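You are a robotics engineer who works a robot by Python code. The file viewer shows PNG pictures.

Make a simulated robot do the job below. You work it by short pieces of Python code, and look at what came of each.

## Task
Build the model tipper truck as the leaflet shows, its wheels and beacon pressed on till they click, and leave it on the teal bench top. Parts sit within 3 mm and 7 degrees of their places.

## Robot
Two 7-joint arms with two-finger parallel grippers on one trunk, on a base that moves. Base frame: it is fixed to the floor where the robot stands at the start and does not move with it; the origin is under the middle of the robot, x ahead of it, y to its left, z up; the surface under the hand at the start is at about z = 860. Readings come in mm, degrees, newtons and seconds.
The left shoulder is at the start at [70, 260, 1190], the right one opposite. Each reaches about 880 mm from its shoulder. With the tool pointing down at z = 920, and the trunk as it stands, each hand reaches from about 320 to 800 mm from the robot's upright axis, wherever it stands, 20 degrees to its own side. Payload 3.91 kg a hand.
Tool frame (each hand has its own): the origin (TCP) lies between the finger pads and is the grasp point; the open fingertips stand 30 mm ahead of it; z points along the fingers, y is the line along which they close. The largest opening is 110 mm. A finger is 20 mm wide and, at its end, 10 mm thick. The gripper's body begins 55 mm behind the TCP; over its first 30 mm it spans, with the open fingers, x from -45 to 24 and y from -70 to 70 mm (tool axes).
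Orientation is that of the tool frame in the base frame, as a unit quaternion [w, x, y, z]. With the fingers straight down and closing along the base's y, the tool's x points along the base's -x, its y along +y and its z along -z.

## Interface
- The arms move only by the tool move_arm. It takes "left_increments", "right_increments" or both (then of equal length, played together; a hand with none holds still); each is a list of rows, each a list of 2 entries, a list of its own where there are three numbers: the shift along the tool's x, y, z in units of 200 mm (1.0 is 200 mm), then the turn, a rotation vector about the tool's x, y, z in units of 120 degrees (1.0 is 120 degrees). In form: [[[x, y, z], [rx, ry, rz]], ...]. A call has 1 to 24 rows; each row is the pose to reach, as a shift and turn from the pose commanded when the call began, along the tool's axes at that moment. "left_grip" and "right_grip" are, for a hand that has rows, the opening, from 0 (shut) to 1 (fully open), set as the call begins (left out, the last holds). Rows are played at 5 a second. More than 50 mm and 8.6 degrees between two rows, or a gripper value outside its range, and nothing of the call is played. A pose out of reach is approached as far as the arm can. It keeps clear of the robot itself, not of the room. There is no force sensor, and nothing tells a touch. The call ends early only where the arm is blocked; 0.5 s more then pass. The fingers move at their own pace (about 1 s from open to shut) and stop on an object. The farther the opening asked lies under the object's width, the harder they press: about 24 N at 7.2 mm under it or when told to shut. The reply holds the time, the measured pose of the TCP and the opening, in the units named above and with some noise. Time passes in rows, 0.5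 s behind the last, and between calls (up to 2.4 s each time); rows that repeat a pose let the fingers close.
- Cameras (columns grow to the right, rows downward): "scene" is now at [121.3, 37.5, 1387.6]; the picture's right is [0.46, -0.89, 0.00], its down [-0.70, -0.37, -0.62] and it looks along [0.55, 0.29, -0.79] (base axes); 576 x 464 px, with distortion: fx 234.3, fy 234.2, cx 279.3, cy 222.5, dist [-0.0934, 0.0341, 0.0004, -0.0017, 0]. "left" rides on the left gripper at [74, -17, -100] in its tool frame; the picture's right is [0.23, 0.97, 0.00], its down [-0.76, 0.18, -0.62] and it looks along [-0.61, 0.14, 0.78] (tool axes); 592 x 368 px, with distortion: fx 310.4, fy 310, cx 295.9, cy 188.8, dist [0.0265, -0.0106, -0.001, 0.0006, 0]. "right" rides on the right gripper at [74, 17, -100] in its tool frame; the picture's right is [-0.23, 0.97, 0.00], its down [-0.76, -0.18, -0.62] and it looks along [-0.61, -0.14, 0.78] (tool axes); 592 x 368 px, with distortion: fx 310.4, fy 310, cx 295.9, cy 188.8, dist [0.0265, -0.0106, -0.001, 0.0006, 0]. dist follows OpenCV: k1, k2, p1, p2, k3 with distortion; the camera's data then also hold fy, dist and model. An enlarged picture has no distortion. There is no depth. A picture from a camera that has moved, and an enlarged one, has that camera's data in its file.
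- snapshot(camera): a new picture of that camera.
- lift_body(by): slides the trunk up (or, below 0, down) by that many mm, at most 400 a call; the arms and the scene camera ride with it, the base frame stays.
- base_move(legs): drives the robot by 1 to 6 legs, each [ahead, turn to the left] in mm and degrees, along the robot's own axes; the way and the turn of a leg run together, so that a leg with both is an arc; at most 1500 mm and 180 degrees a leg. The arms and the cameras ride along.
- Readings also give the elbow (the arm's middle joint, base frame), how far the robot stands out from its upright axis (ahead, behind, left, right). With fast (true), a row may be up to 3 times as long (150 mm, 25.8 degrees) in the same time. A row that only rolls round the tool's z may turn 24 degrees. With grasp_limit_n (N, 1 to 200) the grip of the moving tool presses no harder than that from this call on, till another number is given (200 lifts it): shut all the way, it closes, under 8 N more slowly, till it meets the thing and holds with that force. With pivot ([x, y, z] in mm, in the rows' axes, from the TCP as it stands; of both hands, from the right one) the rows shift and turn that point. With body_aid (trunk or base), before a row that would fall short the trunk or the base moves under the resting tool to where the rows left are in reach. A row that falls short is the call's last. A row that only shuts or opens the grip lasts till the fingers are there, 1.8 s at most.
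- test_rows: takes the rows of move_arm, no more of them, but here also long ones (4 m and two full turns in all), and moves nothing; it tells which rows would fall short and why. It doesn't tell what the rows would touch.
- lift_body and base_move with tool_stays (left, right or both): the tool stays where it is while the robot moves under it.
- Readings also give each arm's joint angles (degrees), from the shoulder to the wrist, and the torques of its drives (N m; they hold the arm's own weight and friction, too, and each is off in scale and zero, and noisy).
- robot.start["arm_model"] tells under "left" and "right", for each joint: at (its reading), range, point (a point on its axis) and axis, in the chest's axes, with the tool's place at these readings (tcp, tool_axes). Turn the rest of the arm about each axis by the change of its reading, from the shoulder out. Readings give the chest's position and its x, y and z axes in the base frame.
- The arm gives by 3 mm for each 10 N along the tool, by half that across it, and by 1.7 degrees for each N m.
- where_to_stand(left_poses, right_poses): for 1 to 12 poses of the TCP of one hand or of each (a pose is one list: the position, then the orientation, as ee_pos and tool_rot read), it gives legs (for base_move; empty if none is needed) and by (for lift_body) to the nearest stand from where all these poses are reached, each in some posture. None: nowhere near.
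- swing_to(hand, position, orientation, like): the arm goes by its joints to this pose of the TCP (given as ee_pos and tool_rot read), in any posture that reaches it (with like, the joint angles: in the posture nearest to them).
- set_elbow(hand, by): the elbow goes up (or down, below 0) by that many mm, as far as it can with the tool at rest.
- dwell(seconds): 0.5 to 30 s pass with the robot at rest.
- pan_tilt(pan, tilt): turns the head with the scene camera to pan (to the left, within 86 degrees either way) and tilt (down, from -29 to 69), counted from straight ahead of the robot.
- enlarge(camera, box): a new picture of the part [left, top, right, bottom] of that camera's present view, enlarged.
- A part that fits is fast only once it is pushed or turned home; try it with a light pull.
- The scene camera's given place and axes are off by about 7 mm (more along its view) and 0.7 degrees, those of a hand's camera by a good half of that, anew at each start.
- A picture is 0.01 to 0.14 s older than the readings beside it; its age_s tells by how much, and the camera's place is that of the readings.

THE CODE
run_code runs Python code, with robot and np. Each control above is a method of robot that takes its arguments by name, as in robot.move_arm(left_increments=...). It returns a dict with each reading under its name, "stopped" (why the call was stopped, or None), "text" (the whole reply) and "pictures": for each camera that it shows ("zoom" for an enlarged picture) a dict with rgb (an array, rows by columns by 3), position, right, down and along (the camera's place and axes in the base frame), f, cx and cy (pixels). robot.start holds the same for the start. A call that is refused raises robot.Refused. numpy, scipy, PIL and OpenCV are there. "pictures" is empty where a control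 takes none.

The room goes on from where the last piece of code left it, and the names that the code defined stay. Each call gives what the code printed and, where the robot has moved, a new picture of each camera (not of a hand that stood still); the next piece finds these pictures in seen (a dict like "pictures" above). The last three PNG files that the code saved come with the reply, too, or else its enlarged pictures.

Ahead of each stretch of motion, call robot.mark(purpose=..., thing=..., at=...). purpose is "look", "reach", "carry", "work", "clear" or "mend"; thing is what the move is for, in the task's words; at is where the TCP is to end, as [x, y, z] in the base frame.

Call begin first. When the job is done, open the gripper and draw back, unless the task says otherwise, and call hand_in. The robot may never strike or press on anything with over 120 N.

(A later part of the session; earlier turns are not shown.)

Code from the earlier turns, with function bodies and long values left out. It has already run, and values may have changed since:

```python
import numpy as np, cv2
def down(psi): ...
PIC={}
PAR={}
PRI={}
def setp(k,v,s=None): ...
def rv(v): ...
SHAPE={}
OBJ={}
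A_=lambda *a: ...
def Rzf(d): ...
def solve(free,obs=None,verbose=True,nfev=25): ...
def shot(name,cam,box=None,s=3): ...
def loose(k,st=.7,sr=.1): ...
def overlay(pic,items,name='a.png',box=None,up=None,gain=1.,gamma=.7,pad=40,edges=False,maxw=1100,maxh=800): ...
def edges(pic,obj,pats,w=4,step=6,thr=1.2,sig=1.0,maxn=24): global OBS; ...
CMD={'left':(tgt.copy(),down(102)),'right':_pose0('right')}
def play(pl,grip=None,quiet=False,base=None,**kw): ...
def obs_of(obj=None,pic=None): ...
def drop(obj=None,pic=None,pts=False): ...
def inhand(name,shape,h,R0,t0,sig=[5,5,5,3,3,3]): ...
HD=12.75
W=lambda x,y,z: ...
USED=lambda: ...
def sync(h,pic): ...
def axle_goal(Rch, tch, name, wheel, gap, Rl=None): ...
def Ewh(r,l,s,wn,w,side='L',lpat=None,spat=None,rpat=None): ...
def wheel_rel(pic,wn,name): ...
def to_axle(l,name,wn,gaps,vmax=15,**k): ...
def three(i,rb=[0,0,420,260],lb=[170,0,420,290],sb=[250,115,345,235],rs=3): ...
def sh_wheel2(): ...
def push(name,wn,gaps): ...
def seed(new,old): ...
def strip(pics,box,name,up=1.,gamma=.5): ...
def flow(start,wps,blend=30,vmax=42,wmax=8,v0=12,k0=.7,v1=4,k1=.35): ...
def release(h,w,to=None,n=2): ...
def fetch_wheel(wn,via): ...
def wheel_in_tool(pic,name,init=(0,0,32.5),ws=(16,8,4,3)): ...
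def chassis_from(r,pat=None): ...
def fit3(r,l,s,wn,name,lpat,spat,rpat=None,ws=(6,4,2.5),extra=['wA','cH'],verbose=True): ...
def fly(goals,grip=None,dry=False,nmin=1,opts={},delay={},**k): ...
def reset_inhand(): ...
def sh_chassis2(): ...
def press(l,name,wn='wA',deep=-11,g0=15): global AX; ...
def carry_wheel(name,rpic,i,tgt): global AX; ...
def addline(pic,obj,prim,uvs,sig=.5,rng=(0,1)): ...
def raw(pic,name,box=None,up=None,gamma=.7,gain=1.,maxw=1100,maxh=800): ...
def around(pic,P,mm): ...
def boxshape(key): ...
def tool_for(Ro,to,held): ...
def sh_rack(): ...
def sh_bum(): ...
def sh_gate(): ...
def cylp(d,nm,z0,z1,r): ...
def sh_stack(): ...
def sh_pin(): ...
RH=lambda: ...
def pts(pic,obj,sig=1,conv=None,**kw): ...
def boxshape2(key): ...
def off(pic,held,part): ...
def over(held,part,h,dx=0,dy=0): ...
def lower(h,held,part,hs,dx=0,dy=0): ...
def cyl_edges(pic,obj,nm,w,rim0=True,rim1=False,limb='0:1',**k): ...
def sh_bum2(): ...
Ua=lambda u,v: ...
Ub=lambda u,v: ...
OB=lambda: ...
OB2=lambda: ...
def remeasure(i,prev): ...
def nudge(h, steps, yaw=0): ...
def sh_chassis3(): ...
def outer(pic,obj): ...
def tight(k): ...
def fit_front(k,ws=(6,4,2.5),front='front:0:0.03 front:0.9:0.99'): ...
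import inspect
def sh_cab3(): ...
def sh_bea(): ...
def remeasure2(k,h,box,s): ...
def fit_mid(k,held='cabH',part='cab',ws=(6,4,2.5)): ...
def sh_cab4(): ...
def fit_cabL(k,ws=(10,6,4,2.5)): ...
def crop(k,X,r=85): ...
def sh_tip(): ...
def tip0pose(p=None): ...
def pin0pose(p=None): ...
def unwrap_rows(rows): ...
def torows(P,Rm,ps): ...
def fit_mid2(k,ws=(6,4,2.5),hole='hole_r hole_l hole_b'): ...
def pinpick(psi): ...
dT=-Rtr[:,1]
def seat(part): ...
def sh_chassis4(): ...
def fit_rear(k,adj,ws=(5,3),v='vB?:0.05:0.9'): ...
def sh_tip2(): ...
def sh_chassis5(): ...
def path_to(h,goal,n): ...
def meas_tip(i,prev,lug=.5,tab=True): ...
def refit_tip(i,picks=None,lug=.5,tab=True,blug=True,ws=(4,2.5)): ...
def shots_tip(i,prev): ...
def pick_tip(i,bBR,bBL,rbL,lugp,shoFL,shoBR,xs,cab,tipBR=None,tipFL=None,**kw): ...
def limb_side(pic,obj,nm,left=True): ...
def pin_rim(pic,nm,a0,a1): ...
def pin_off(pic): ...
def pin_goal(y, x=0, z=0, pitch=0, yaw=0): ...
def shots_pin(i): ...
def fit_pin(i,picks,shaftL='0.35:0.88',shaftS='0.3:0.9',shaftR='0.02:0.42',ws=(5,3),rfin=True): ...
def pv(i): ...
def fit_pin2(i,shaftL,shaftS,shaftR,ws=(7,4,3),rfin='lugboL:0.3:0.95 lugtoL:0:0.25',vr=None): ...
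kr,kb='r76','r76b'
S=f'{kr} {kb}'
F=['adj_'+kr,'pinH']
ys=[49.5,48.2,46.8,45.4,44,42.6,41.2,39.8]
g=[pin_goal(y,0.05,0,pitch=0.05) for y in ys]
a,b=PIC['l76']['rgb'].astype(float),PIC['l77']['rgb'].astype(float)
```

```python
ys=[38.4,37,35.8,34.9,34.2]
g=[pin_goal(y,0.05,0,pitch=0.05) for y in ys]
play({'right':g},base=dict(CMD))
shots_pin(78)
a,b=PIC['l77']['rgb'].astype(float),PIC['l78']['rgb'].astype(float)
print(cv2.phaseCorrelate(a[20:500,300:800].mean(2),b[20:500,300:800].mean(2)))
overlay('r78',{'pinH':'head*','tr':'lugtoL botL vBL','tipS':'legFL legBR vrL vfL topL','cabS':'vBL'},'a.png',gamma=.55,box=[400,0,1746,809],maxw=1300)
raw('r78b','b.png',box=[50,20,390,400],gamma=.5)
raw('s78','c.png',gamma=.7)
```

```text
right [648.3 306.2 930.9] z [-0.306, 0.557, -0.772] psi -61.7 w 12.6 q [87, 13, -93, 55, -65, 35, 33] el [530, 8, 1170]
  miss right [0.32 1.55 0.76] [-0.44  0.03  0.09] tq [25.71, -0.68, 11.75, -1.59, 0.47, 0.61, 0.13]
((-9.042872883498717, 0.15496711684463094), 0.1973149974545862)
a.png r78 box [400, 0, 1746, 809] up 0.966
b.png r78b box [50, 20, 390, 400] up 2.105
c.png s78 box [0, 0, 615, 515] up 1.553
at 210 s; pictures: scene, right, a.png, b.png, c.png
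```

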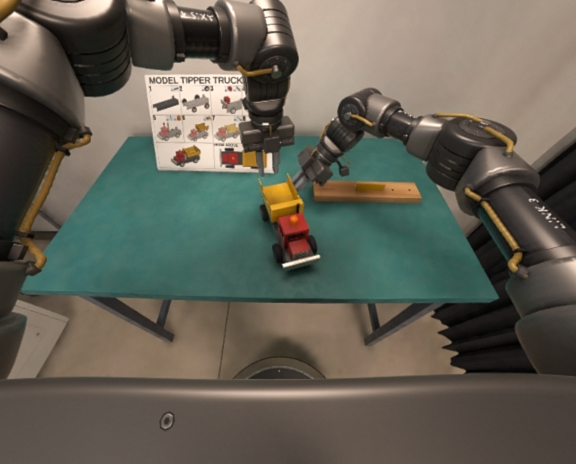

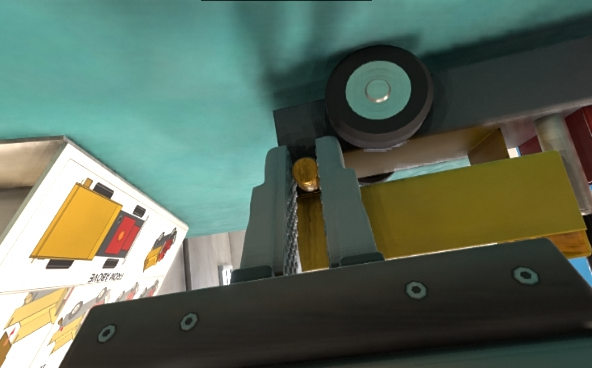

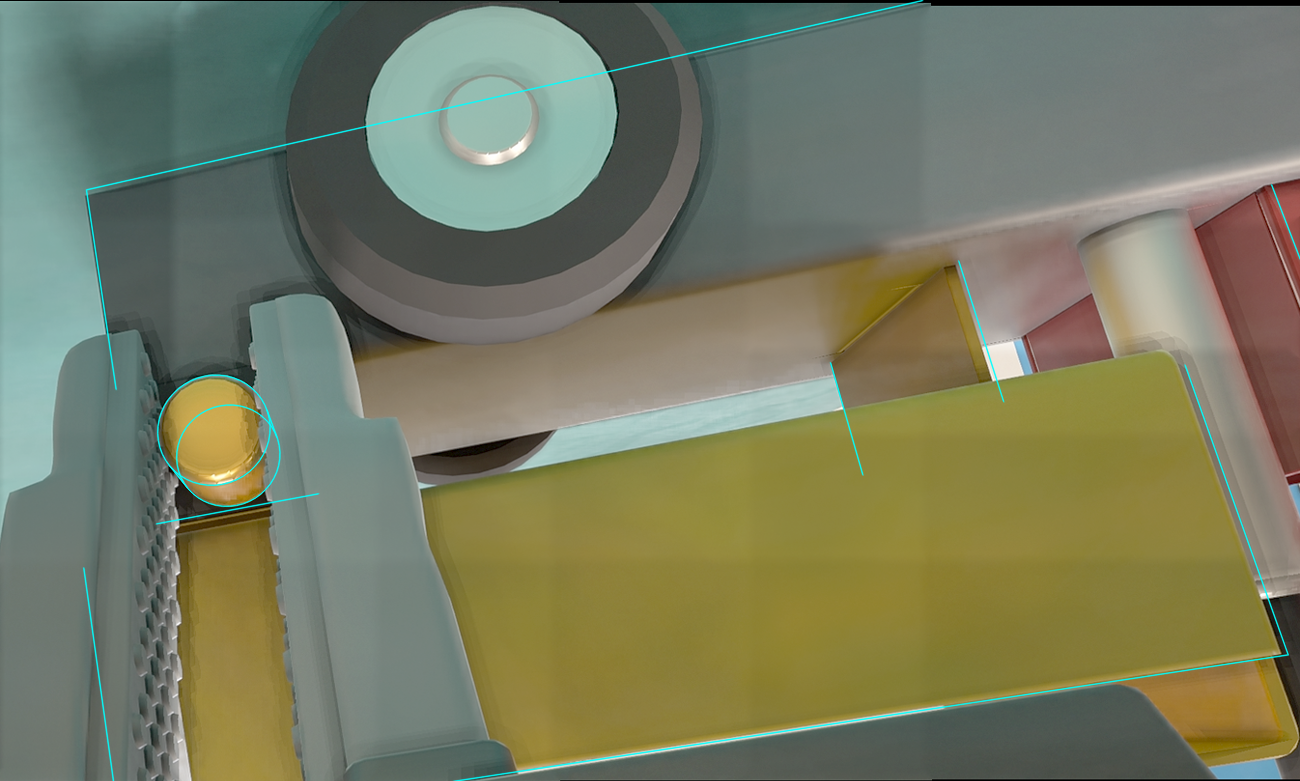

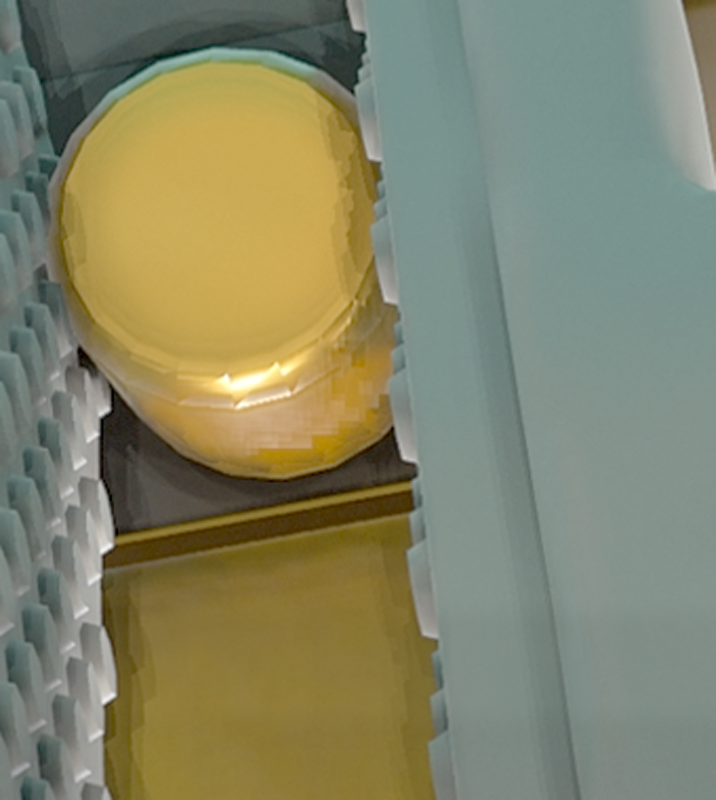

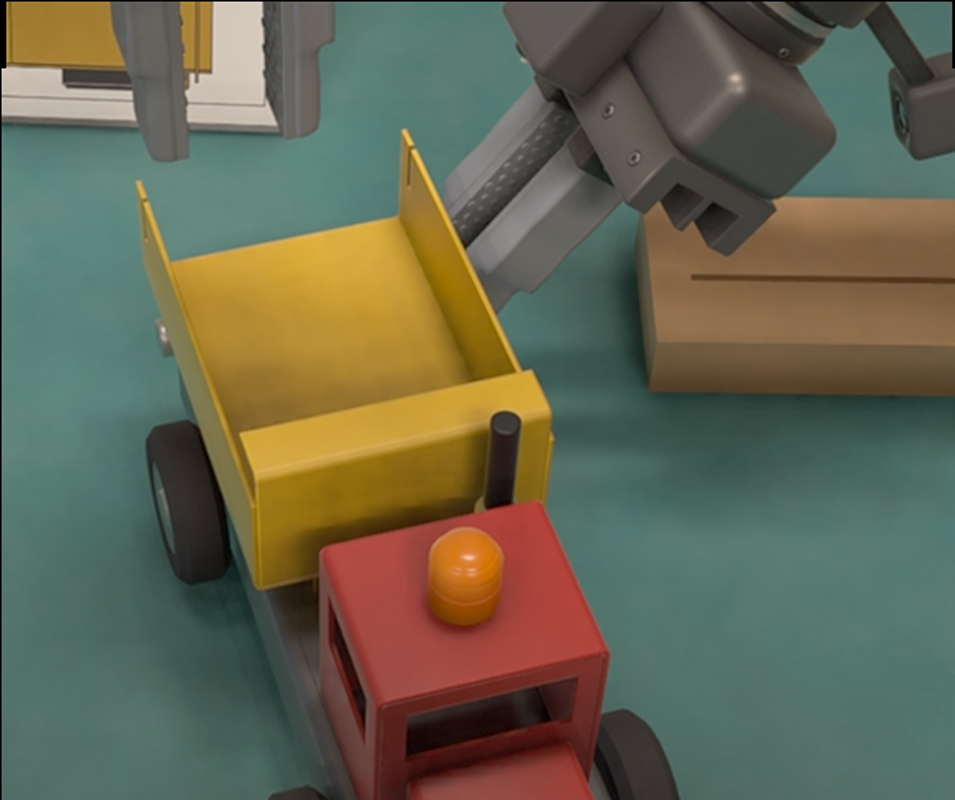

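```python
kr,kb='r78','r78b'; drop(pic='r78 r78b'); S=f'{kr} {kb}'; F=['adj_'+kr,'pinH']
PRI['pinH']=(PAR['pinH'].copy(),A_(.1,.05,.1,.2,.2,.2)); PRI['adj_r78']=(A_(0,0,0,-.45,0,.15),A_(4,4,4,.2,.2,1))
pts(kr,'tr',.7,bBL=(86,194)); pts(kr,'tipS',.7,shoFL=(957,265),shoBR=(834,357),ftL=(1283,653)); pts(kr,'cabS',1,bBL=(1267,186))
solve(F,obs_of(pic=S),False)
for w in (3,2.5):
    edges(kb,'pinH',pin_rim(kb,'head0',-.12,.12)+' '+pin_rim(kb,'head1',.36,.64),w)
    edges(kb,'tr','lugtoL:0.2:0.6',w); edges(kr,'tr','botL:0.4:0.6 botL:0.005:0.06 vBL:0.55:0.98',w); edges(kr,'tipS','legFL:0.05:0.5 legBR:0.05:0.25 vfL:0.05:0.8',w)
    solve(F,obs_of(pic=S),w<3)
pin_off(kb)
overlay('r78',{'pinH':'head*','tr':'lugtoL botL vBL','tipS':'legFL legBR vrL vfL topL','cabS':'vBL'},'a.png',gamma=.55,box=[400,0,1746,809],maxw=1300,edges=True)
```

```text
adj_r78 [-0.97 -1.41 -0.95 -0.76  0.4   0.17] +- [0.26 0.2  0.11 0.07 0.08 0.03]
pinH [-11.17   0.14  28.79  -0.01  -0.24  -0.01] +- [0.06 0.03 0.08 0.18 0.14 0.18]
med px {'r78': 0.28, 'r78b': 0.22}
head [-0.2  35.51 -0.37] tip [ -0.12 -40.49   0.47] dir deg: fwd 0.06 up 0.63 at y=34 [-0.2  -0.35] at y=-32 [-0.13  0.38]
a.png r78 box [400, 0, 1746, 809] up 0.966
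at 210 s; pictures: a.png
```

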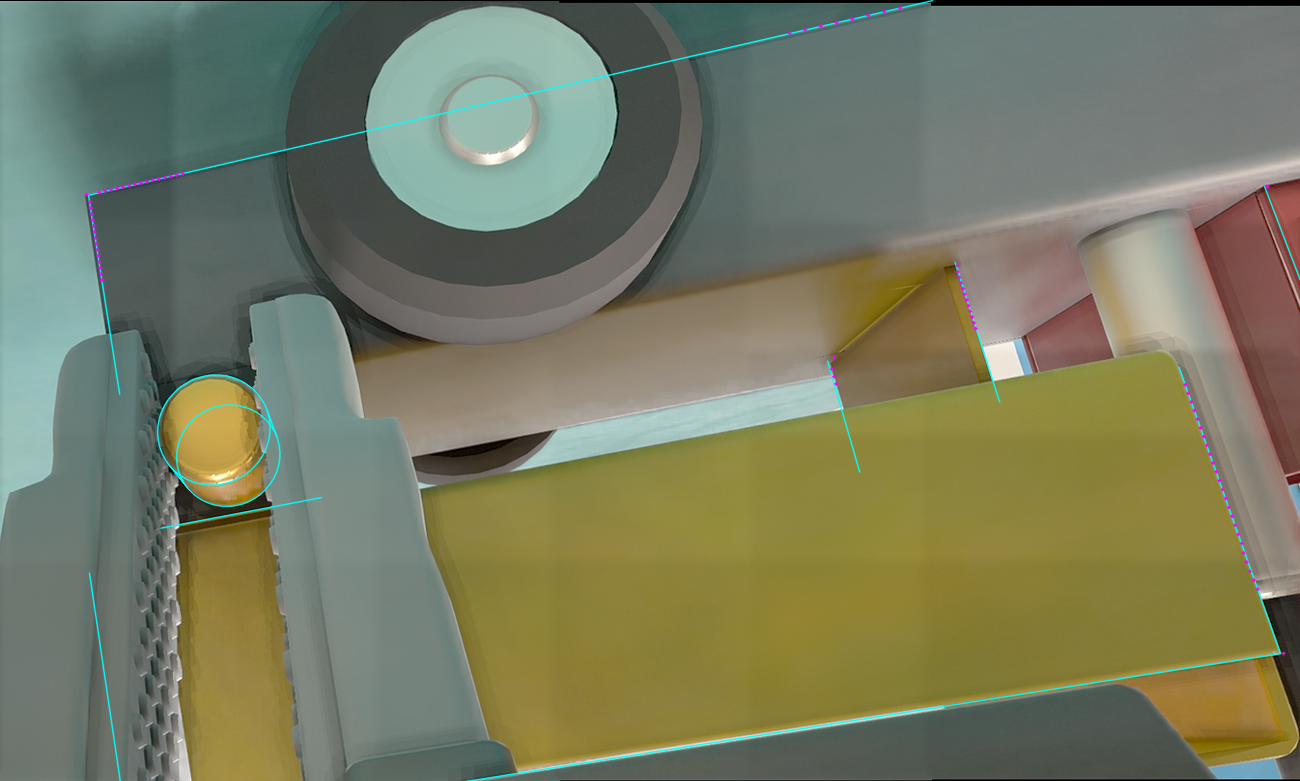

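```python
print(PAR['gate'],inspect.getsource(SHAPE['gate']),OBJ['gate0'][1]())
P,Rm=CMD['right']; PL,RL=CMD['left']
robot.mark(purpose='clear',thing='hinge pin',at=[float(x) for x in P-Rm[:,2]*45])
release('right',19,to=(P,Rm),n=1)
shot('r79b','right',[270,135,350,215],6); raw('r79b','a.png',gamma=.5)
```

```text
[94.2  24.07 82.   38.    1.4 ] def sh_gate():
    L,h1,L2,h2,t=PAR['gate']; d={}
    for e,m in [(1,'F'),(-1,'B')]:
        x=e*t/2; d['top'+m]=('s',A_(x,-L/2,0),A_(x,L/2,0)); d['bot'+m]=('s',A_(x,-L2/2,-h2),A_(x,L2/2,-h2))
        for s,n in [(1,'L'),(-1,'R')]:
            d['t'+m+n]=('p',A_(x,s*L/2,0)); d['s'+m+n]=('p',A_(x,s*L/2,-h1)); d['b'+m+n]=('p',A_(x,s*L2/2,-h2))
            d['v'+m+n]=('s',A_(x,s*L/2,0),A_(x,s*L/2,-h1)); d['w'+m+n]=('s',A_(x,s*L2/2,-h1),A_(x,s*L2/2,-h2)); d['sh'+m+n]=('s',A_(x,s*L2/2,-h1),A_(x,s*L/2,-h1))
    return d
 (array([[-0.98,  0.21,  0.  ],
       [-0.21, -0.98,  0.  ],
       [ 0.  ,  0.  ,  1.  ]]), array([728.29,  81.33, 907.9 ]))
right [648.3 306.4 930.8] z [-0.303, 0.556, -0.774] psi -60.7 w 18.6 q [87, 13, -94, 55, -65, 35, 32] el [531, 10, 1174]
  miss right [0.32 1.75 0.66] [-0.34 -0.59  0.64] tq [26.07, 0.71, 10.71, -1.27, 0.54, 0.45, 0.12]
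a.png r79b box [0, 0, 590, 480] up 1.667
at 211 s; pictures: scene, right, a.png
```

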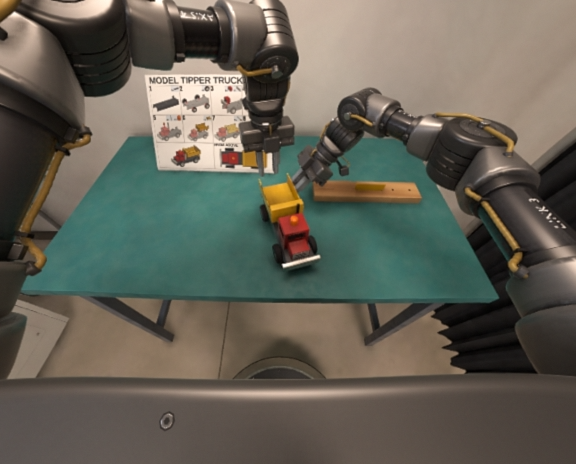

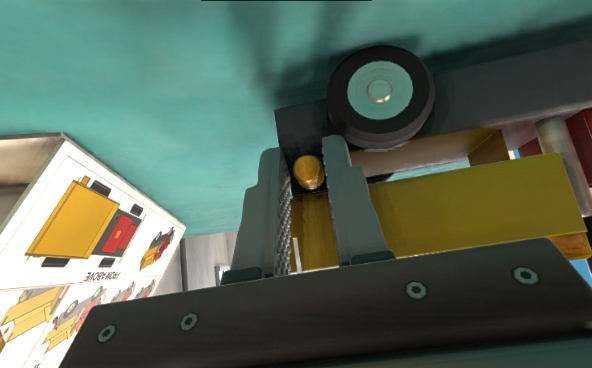

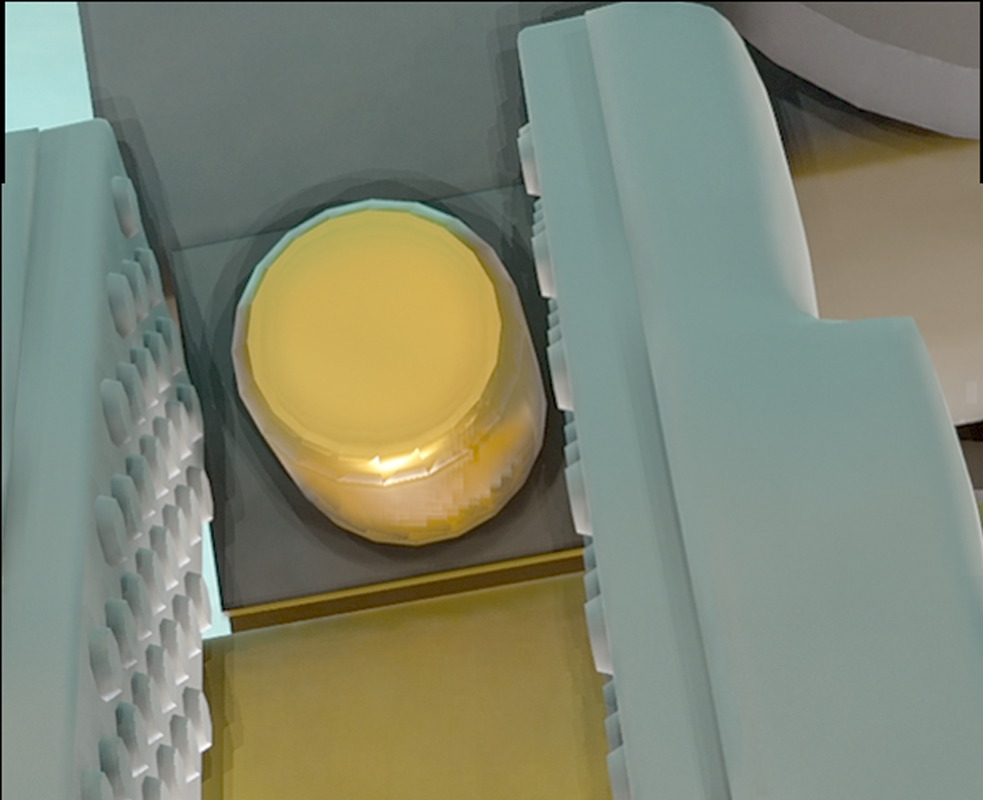

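```python
Rg0,tg0=OBJ['gate0'][1]()
RgG=down(PAR['gate0'][2]+90-360); PgG=tg0+A_(0,0,30-21)
PgH=PgG+A_(0,0,38)
PLhome=W(470,270,1080); print(PLhome,PgG)
robot.mark(purpose='reach',thing='tailgate',at=[float(x) for x in PgG])
fly({'right':[(P-Rm[:,2]*8-dT*3,Rm),(P-Rm[:,2]*45-dT*8,Rm),(PgH+A_(0,0,22),RgG),(PgH,RgG)],'left':[(PLhome,down(HD+10))]},opts={'right':dict(v0=4,k0=.6,blend=20),'left':dict(v0=10,k0=.6,vmax=25)})
k='r80'; shot(k,'right',[200,0,420,260],5); loose(k,1,.1); overlay(k,{'gate0':'*'},'a.png',pad=80,maxh=900)
raw(k,'b.png',box=PIC[k]['_v'][0],gamma=.7,maxh=900)
shot('s80','scene',[245,160,400,275],5); loose('s80',2,.2); raw('s80','c.png',gamma=.7)
```

```text
[ 427.52  581.87 1080.  ] [728.29  81.33 916.9 ]
15 rows: every row is in reach
right [729.1  83.8 959. ] z [0.005, -0.009, -1.0] psi -77.8 w 18.6 q [104, 19, -121, 60, -74, 24, 42] el [528, -42, 1268]
left [ 429.6  582.2 1079.2] z [0.002, 0.0, -1.0] psi 22.6 w 23.9 q [132, 36, -122, 116, -70, 27, -4] el [241, 732, 1392]
  miss right [0.81 2.47 4.1 ] [-0.54 -0.3   0.31] tq [25.21, -1.05, 9.41, -4.92, -0.19, -0.06, -0.02]
  miss left [ 2.08  0.33 -0.8 ] [ 0.02 -0.11 -0.15] tq [16.8, -4.76, 6.41, -3.39, 0.0, -0.01, -0.08]
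a.png r80 box [345, 96, 697, 1080] up 0.915
b.png r80 box [345, 96, 697, 1080] up 0.915
c.png s80 box [0, 0, 798, 595] up 1.345
at 214 s; pictures: scene, right, left, a.png, b.png, c.png
```

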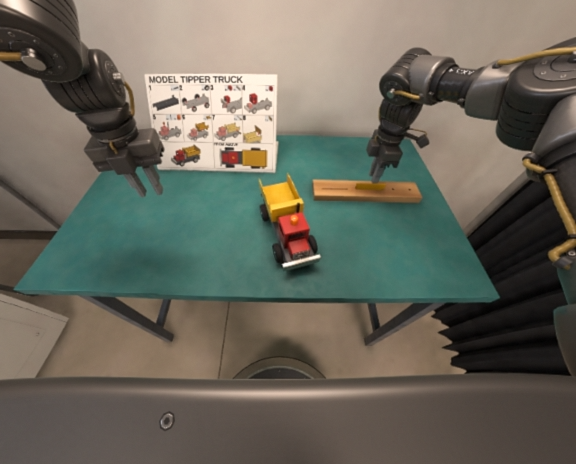

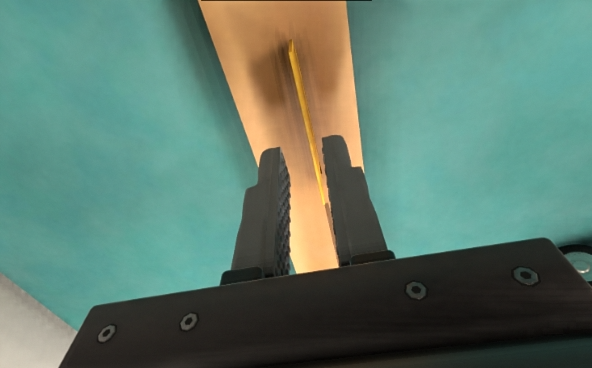

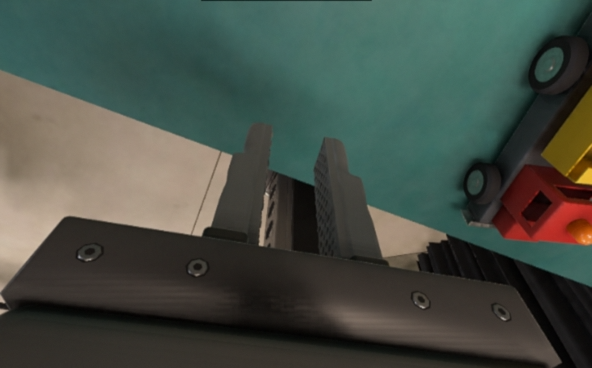

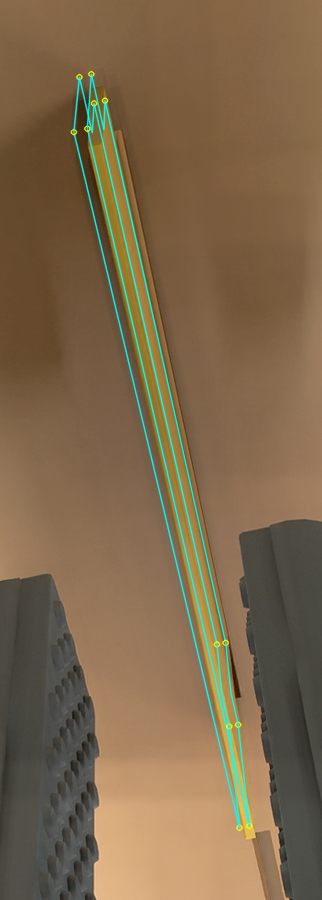

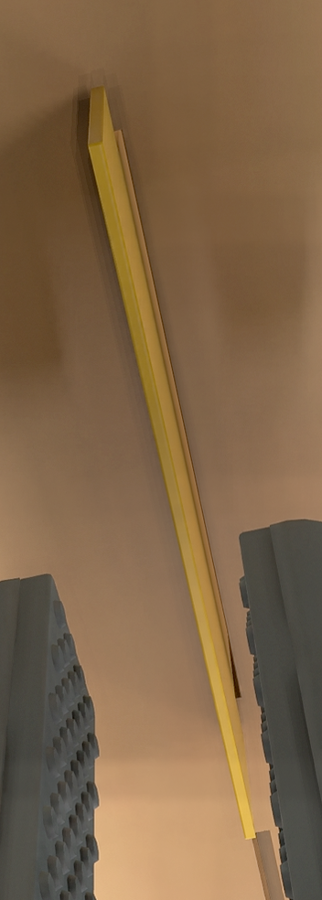

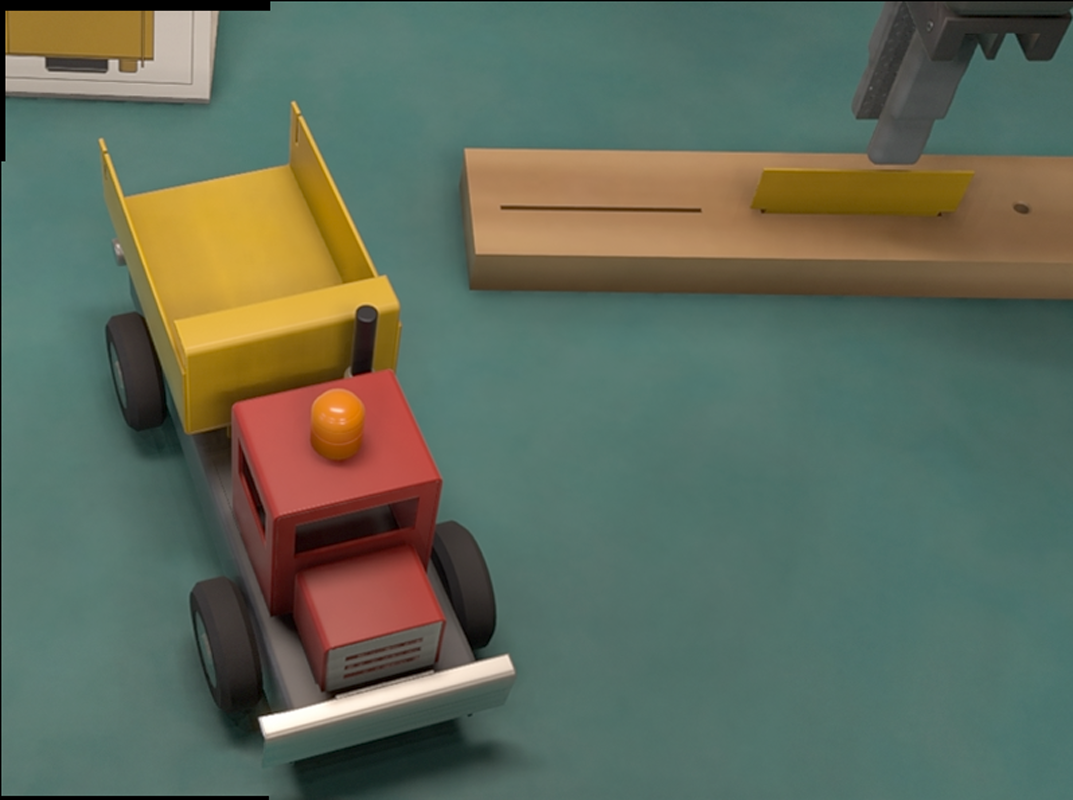

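```python
setp('gateT',[0,0],[1.5,.5]); setp('gateZ',[907.9],[2])
OBJ['gate0']=('gate',lambda p=None:(Rzf(PAR['gate0'][2])@rv(A_(PAR['gateT'][1],PAR['gateT'][0],0)),A_(PAR['gate0'][0],PAR['gate0'][1],PAR['gateZ'][0])))
drop('gate0'); PRI['gate']=(A_(94,24,80,42,1.4),A_(1,1,1,3,.1)); PAR['gate'][2:4]=[80,42]
pts('r80','gate0',1,tBL=(88,146),tFL=(101,145),sBL=(91,89),sFL=(104,87),tBR=(246,838),tFR=(255,837))
pts('s80','gate0',.6,tFR=(763,170),tFL=(974,172),sFR=(751,209),sFL=(957,212))
PRI['adj_r80']=(np.zeros(6),A_(.3,.3,1,.1,.1,.1)); PRI['adj_s80']=(np.zeros(6),A_(3,3,3,.15,.15,.2))
solve(['gate0','gateT','gateZ','gate','adj_r80','adj_s80'],obs_of('gate0'))
TR_OLD=PAR['tr'].copy(); print(TR_OLD,PRI['tr'])
pts('s80','tipS',.7,liprR=(175,321),liprL=(386,276),rtL=(296,103),rtR=(101,140),fbR=(190,434)); pts('s80','cabS',.7,tBR=(233,405),tBL=(393,371),tFL=(441,482),tFR=(276,519))
setp('tr_s',TR_OLD)
solve(['tr'],obs_of('tipS cabS','s80'),False)
for w in (3,2):
    edges('s80','tipS','lipB topL:0:0.8 topR:0:0.8 vfR irear:0.05:0.85',w); edges('s80','cabS','topB:0:0.6 topL',w); solve(['tr'],obs_of('tipS cabS','s80'),w==2)
overlay('s80',{'tipS':'top? lip? irear vf?','cabS':'top?','gate0':'*'},'a.png',edges=True)
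overlay('r80',{'gate0':'*'},'b.png',pad=80,maxh=900,edges=True)
```

```text
gate0 [727.14  82.64 191.52] +- [0.43 0.75 0.12]
gateT [-0.13  0.28] +- [0.26 0.2 ]
gateZ [908.92] +- [1.01]
gate [94.12 23.85 80.   42.    1.37] +- [0.45 0.38 1.   3.   0.07]
adj_r80 [-0.   -0.01  0.31  0.    0.    0.01] +- [0.3  0.3  0.91 0.1  0.1  0.1 ]
adj_s80 [ 0.55 -0.02 -0.91  0.03 -0.   -0.  ] +- [2.03 1.82 2.54 0.13 0.13 0.16]
med px {'r80': 0.44, 's80': 0.53}
[525.53 308.11 208.37] (array([525.22, 308.7 , 208.75]), array([50., 50., 30.]))
tr [525.68 308.15 208.77] +- [0.09 0.07 0.06]
med px {'s80': 0.2}
a.png s80 box [37, 47, 765, 425] up 1.511
b.png r80 box [360, 110, 704, 1092] up 0.916
at 214 s; pictures: a.png, b.png
```

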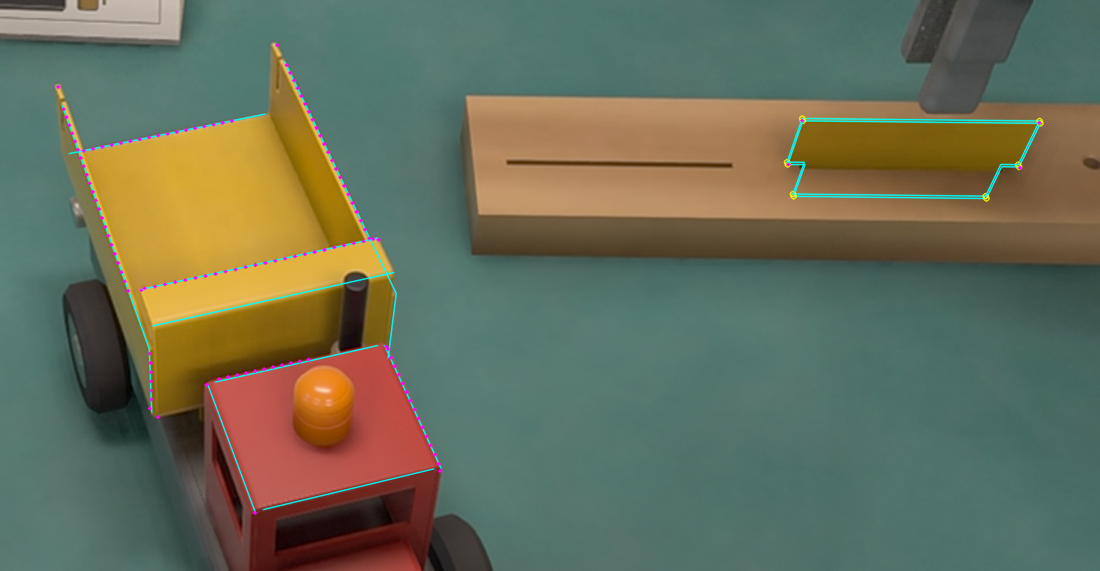

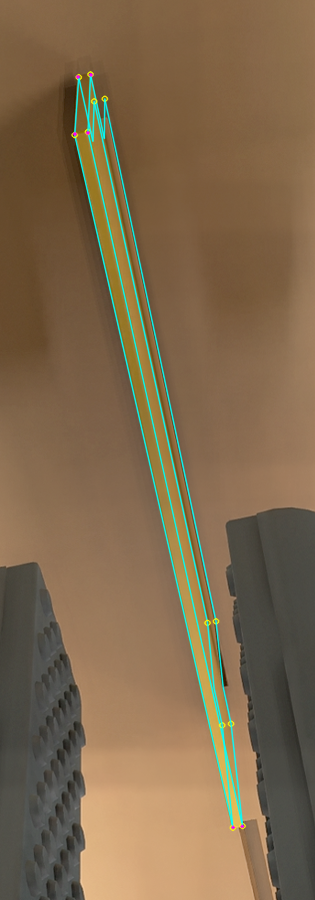

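```python
sync('right','r80')
Rg0,tg0=OBJ['gate0'][1]()
RgG=down(PAR['gate0'][2]+90-360); PgG=tg0+A_(0,0,10)
fly({'right':[(PgG+A_(0,0,24),RgG),(PgG,RgG)]},vmax=9,v0=5,v1=2)
k=remeasure2('r81','right',[230,20,400,260],5); PRI['adj_'+k]=(np.zeros(6),A_(3,3,3,.1,.1,.2))
overlay(k,{'gate0':'*'},'a.png',pad=80,maxh=900); raw(k,'b.png',box=PIC[k]['_v'][0],gamma=.7,maxh=900)
```

```text
r80 true-cmd [1.83 0.83 3.09] [-0.39 -0.35  0.08] true-ee [ 1.02 -1.65 -1.01]
7 rows: every row is in reach
right [726.1  84.7 918.5] z [0.003, 0.0, -1.0] psi -78.4 w 18.6 q [100, 20, -120, 61, -71, 21, 43] el [530, -46, 1241]
  miss right [-1.04  2.06 -0.42] [ 0.02 -0.16  0.08] tq [24.18, -0.82, 9.92, -3.97, -0.13, -0.25, 0.23]
a.png r81 box [154, 123, 556, 1200] up 0.836
b.png r81 box [154, 123, 556, 1200] up 0.836
at 216 s; pictures: scene, right, a.png, b.png
```

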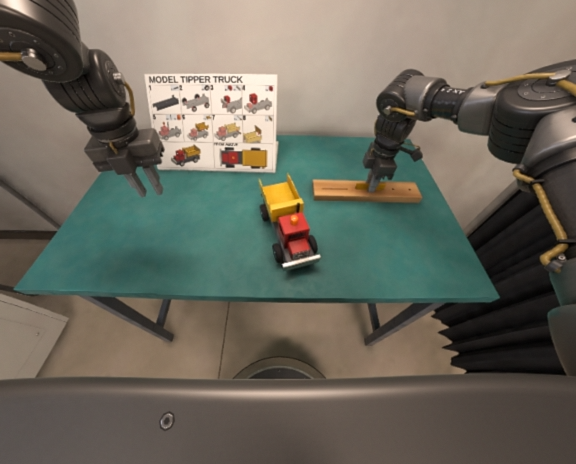

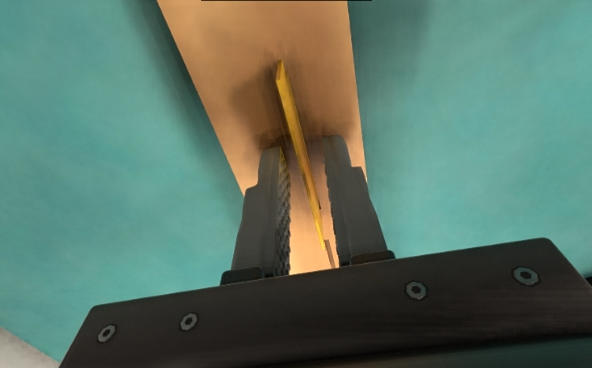

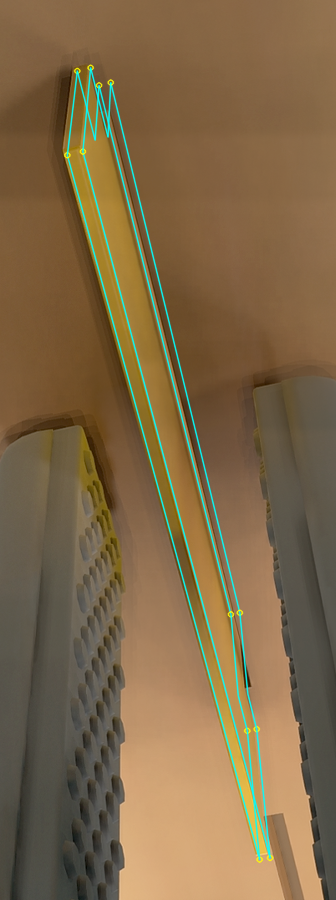

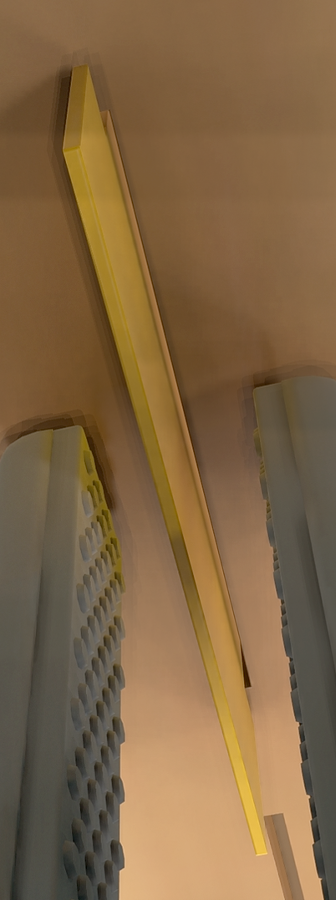

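```python
k='r81'; pts(k,'gate0',1,tBL=(63,151),tFL=(80,149),sBL=(73,68),sFL=(87,66),tBR=(256,855),tFR=(267,854)); solve(['adj_'+k],obs_of(pic=k),False)
sync('right',k)
play({'right':[(PgG,RgG)]*1},{'right':0},base={'right':CMD['right']})
k=remeasure2('r82','right',[230,20,400,260],5)
RGATE=np.column_stack([A_(0,1,0),A_(1,0,0),A_(0,0,-1)])
inhand('gateH','gate','right',RGATE,[0,0,10],[2,.3,2,.3,1,.3])
overlay(k,{'gateH':'*'},'a.png',box=[150,100,450,700],maxh=900); raw(k,'b.png',box=[150,100,450,700],gamma=.7,maxh=900)
```

```text
r81 true-cmd [-0.34  0.02  0.64] [-0.   -0.1  -0.03] true-ee [ 0.7  -2.04  1.06]
right [725.8  83.6 918.7] z [0.002, -0.001, -1.0] psi -78.4 w 0.5 q [100, 20, -120, 61, -71, 21, 43] el [531, -46, 1238]
  miss right [-1.34  0.96 -0.22] [-0.07 -0.09  0.08] tq [24.95, -0.83, 9.35, -4.38, -0.06, -0.08, 0.19]
a.png r82 box [150, 100, 450, 700] up 1.500
b.png r82 box [150, 100, 450, 700] up 1.500
at 217 s; pictures: scene, right, a.png, b.png
```

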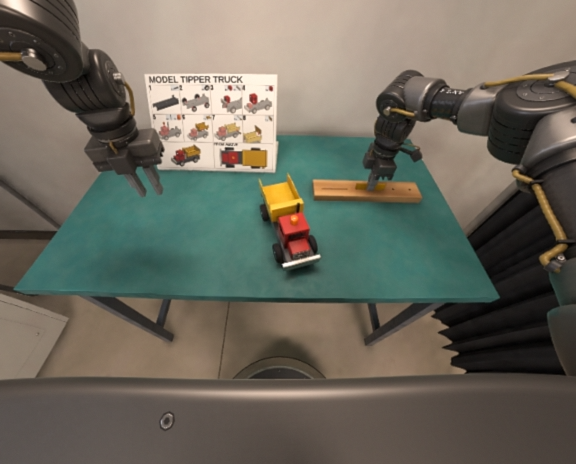

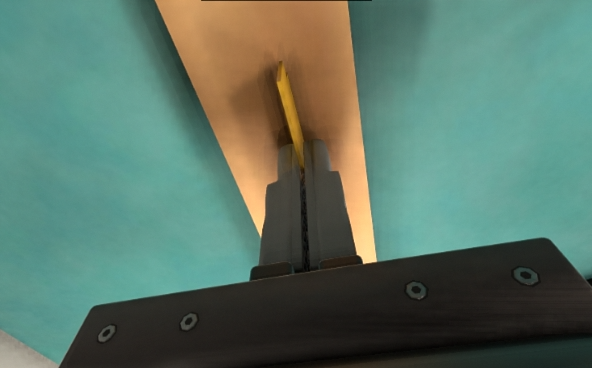

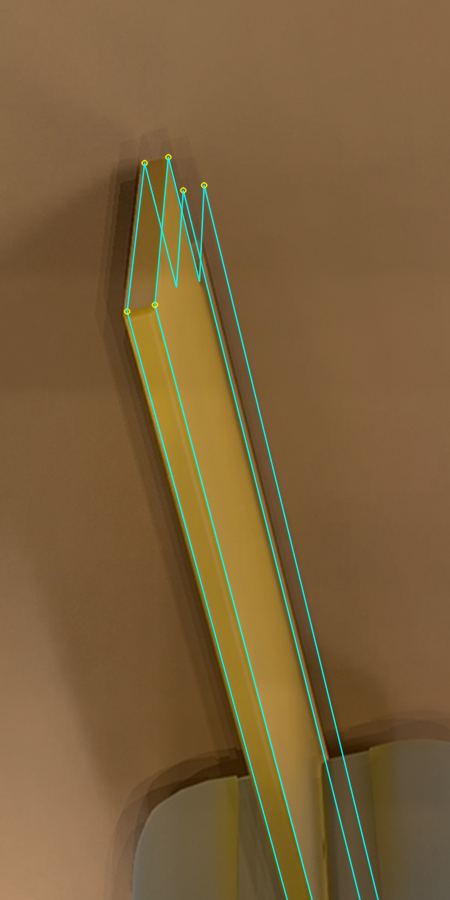

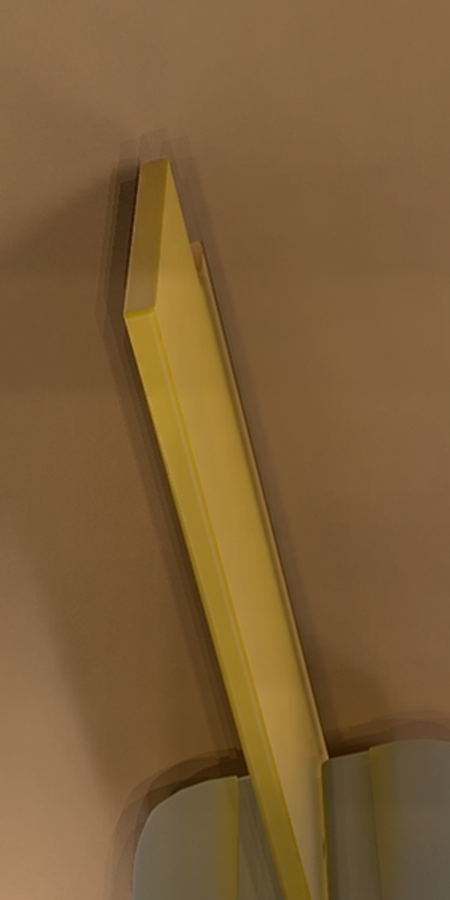

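```python
_seat4=seat
def seat(part):
    if part=='gate':
        R_,t_=OBJ['tipS'][1](); return R_,t_+R_@A_(PAR['bds'][0],0,PAR['bds'][2]+PAR['gate'][1])
    return _seat4(part)
P,Rm=CMD['right']; Ph,Rh=over('gateH','gate',44)
print(Ph)
robot.mark(purpose='carry',thing='tailgate',at=[float(x) for x in over('gateH','gate',0)[0]])
fly({'right':[(P+A_(0,0,26),Rm),(P+A_(0,0,60),Rm),(Ph-dT*110+A_(0,0,14),Rh),(Ph+A_(0,0,10),Rh),(Ph,Rh)]},v0=3,k0=.35,blend=25)
k=remeasure2('r83','right',[150,0,450,240],4.5); PRI['adj_'+k]=(np.zeros(6),A_(4,4,4,.2,.2,.4))
shot('s83','scene',[245,140,320,215],6); loose('s83',2,.2); PIC['s83']['with_right']='r83'
overlay(k,{'gateH':'*','tipS':'top? itop? *slot[fr]? vr? rear'},'a.png',box=[0,0,1340,1070],maxh=950)
overlay('s83',{'gateH':'*','tipS':'top? lip? *slot[fr]? irear'},'b.png'); raw('s83','c.png',box=PIC['s83']['_v'][0],gamma=.7)
```

```text
[ 628.72  365.05 1023.09]
18 rows: every row is in reach
right [ 626.9  366.1 1022.1] z [-0.001, -0.002, -1.0] psi -60.8 w 0.5 q [111, -17, -127, 46, -72, 44, 47] el [452, 182, 1299]
  miss right [-1.82  1.05 -0.99] [-0.11  0.13  0.14] tq [22.1, 3.68, 7.15, -6.58, -0.14, 0.08, 0.17]
a.png r83 box [0, 0, 1340, 1070] up 0.821
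b.png s83 box [31, 79, 398, 471] up 2.041
c.png s83 box [31, 79, 398, 471] up 2.041
at 221 s; pictures: scene, right, a.png, b.png, c.png
```

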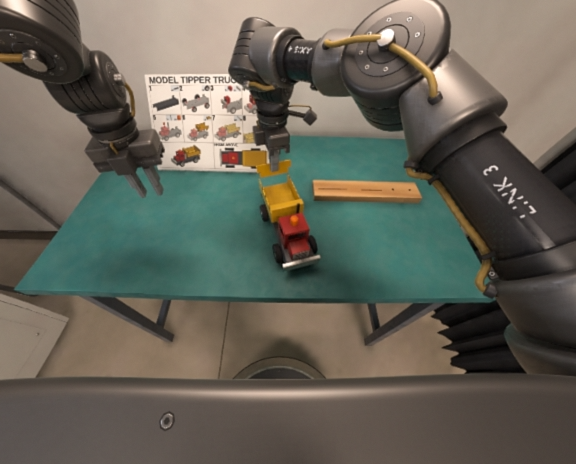

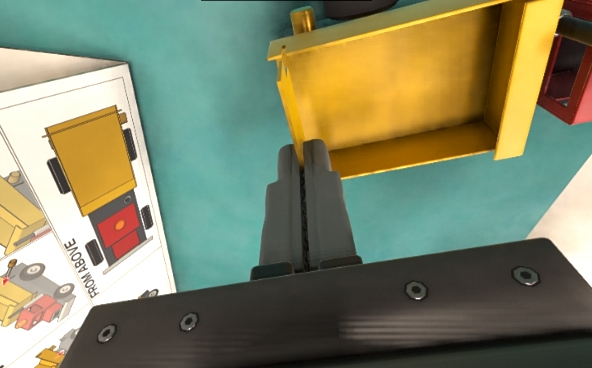

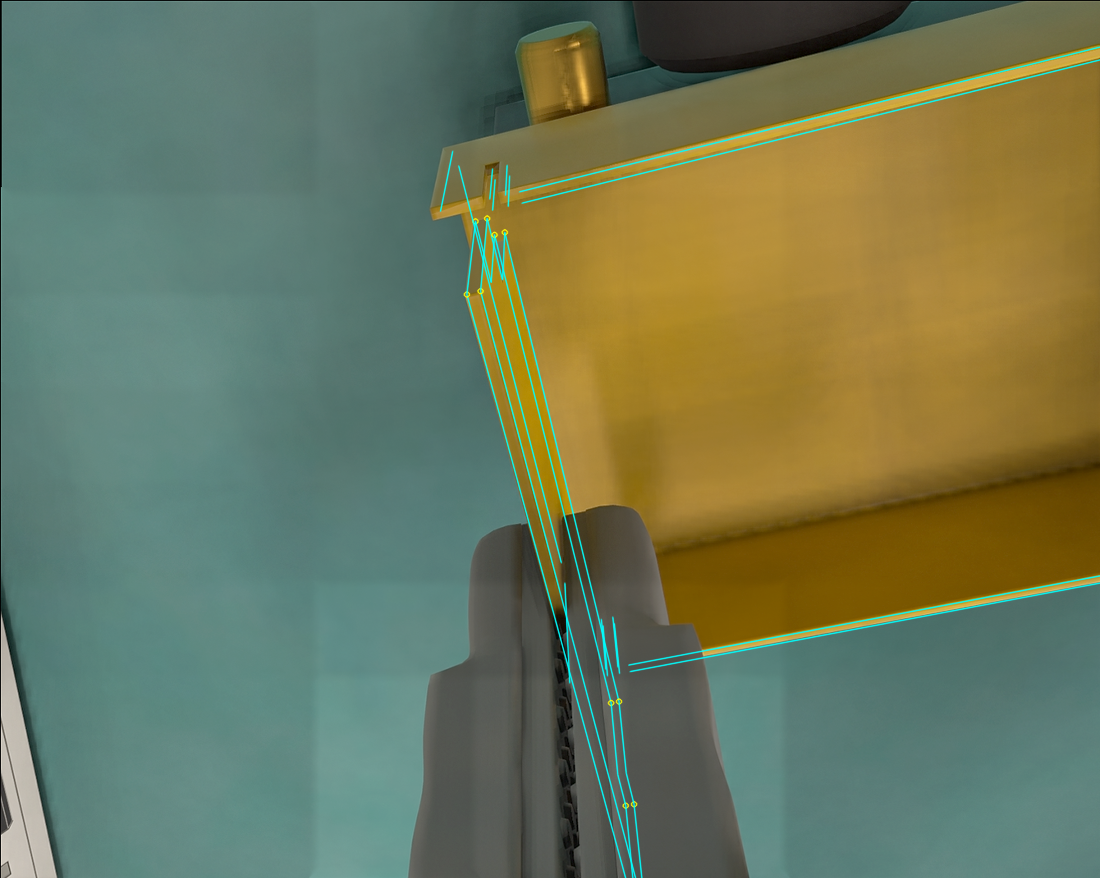

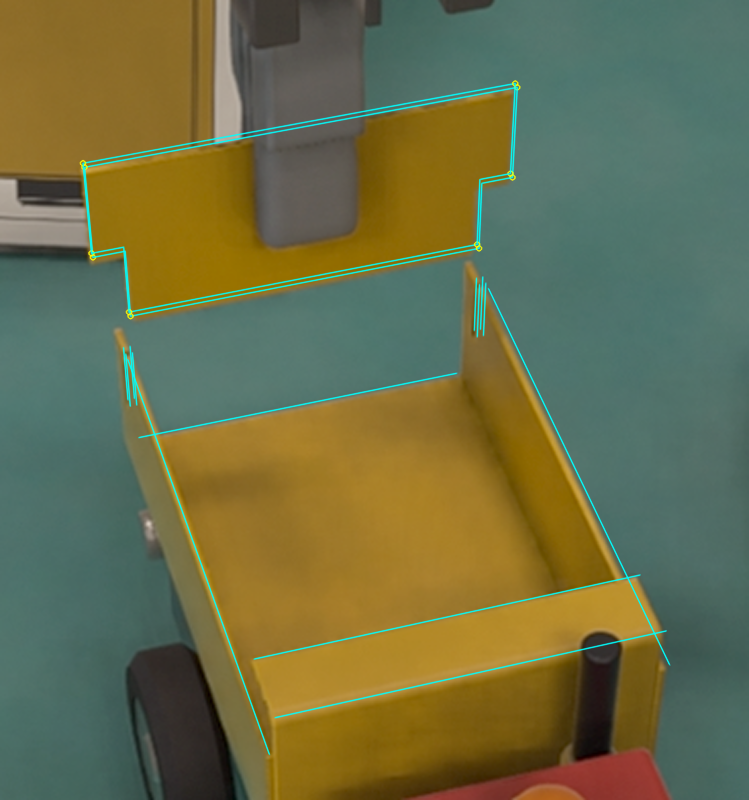

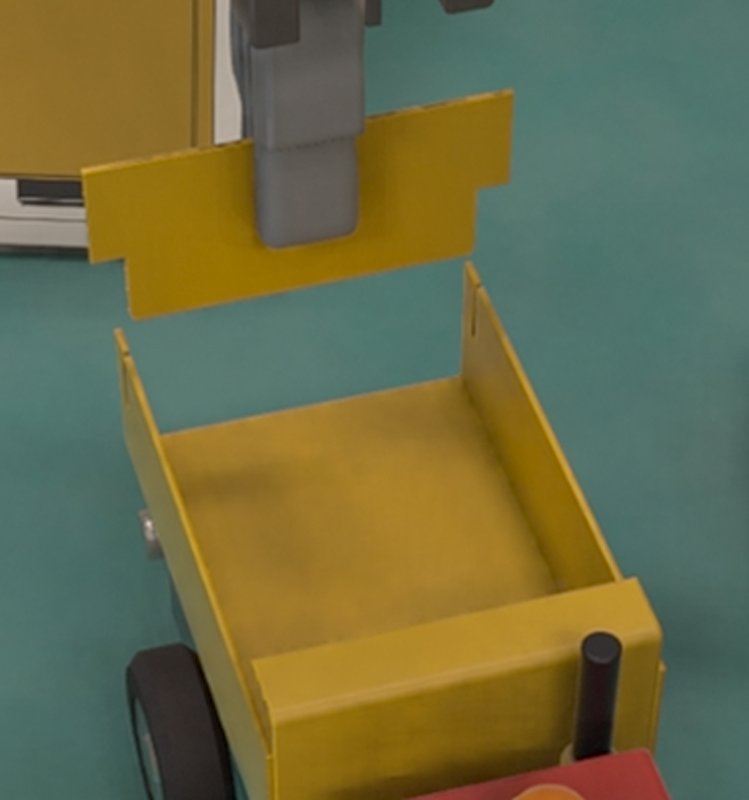

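```python
shot('r83w','right',[260,0,592,200],3.5); PIC['r83w']['adj']='adj_r83'
shot('r83z','right',[258,0,335,110],6); PIC['r83z']['adj']='adj_r83'
raw('r83w','a.png',gamma=.7); raw('r83z','b.png',gamma=.7,maxh=950)
```

```text
a.png r83w box [0, 0, 1146, 692] up 0.960
b.png r83z box [0, 0, 585, 648] up 1.466
at 221 s; pictures: a.png, b.png
```

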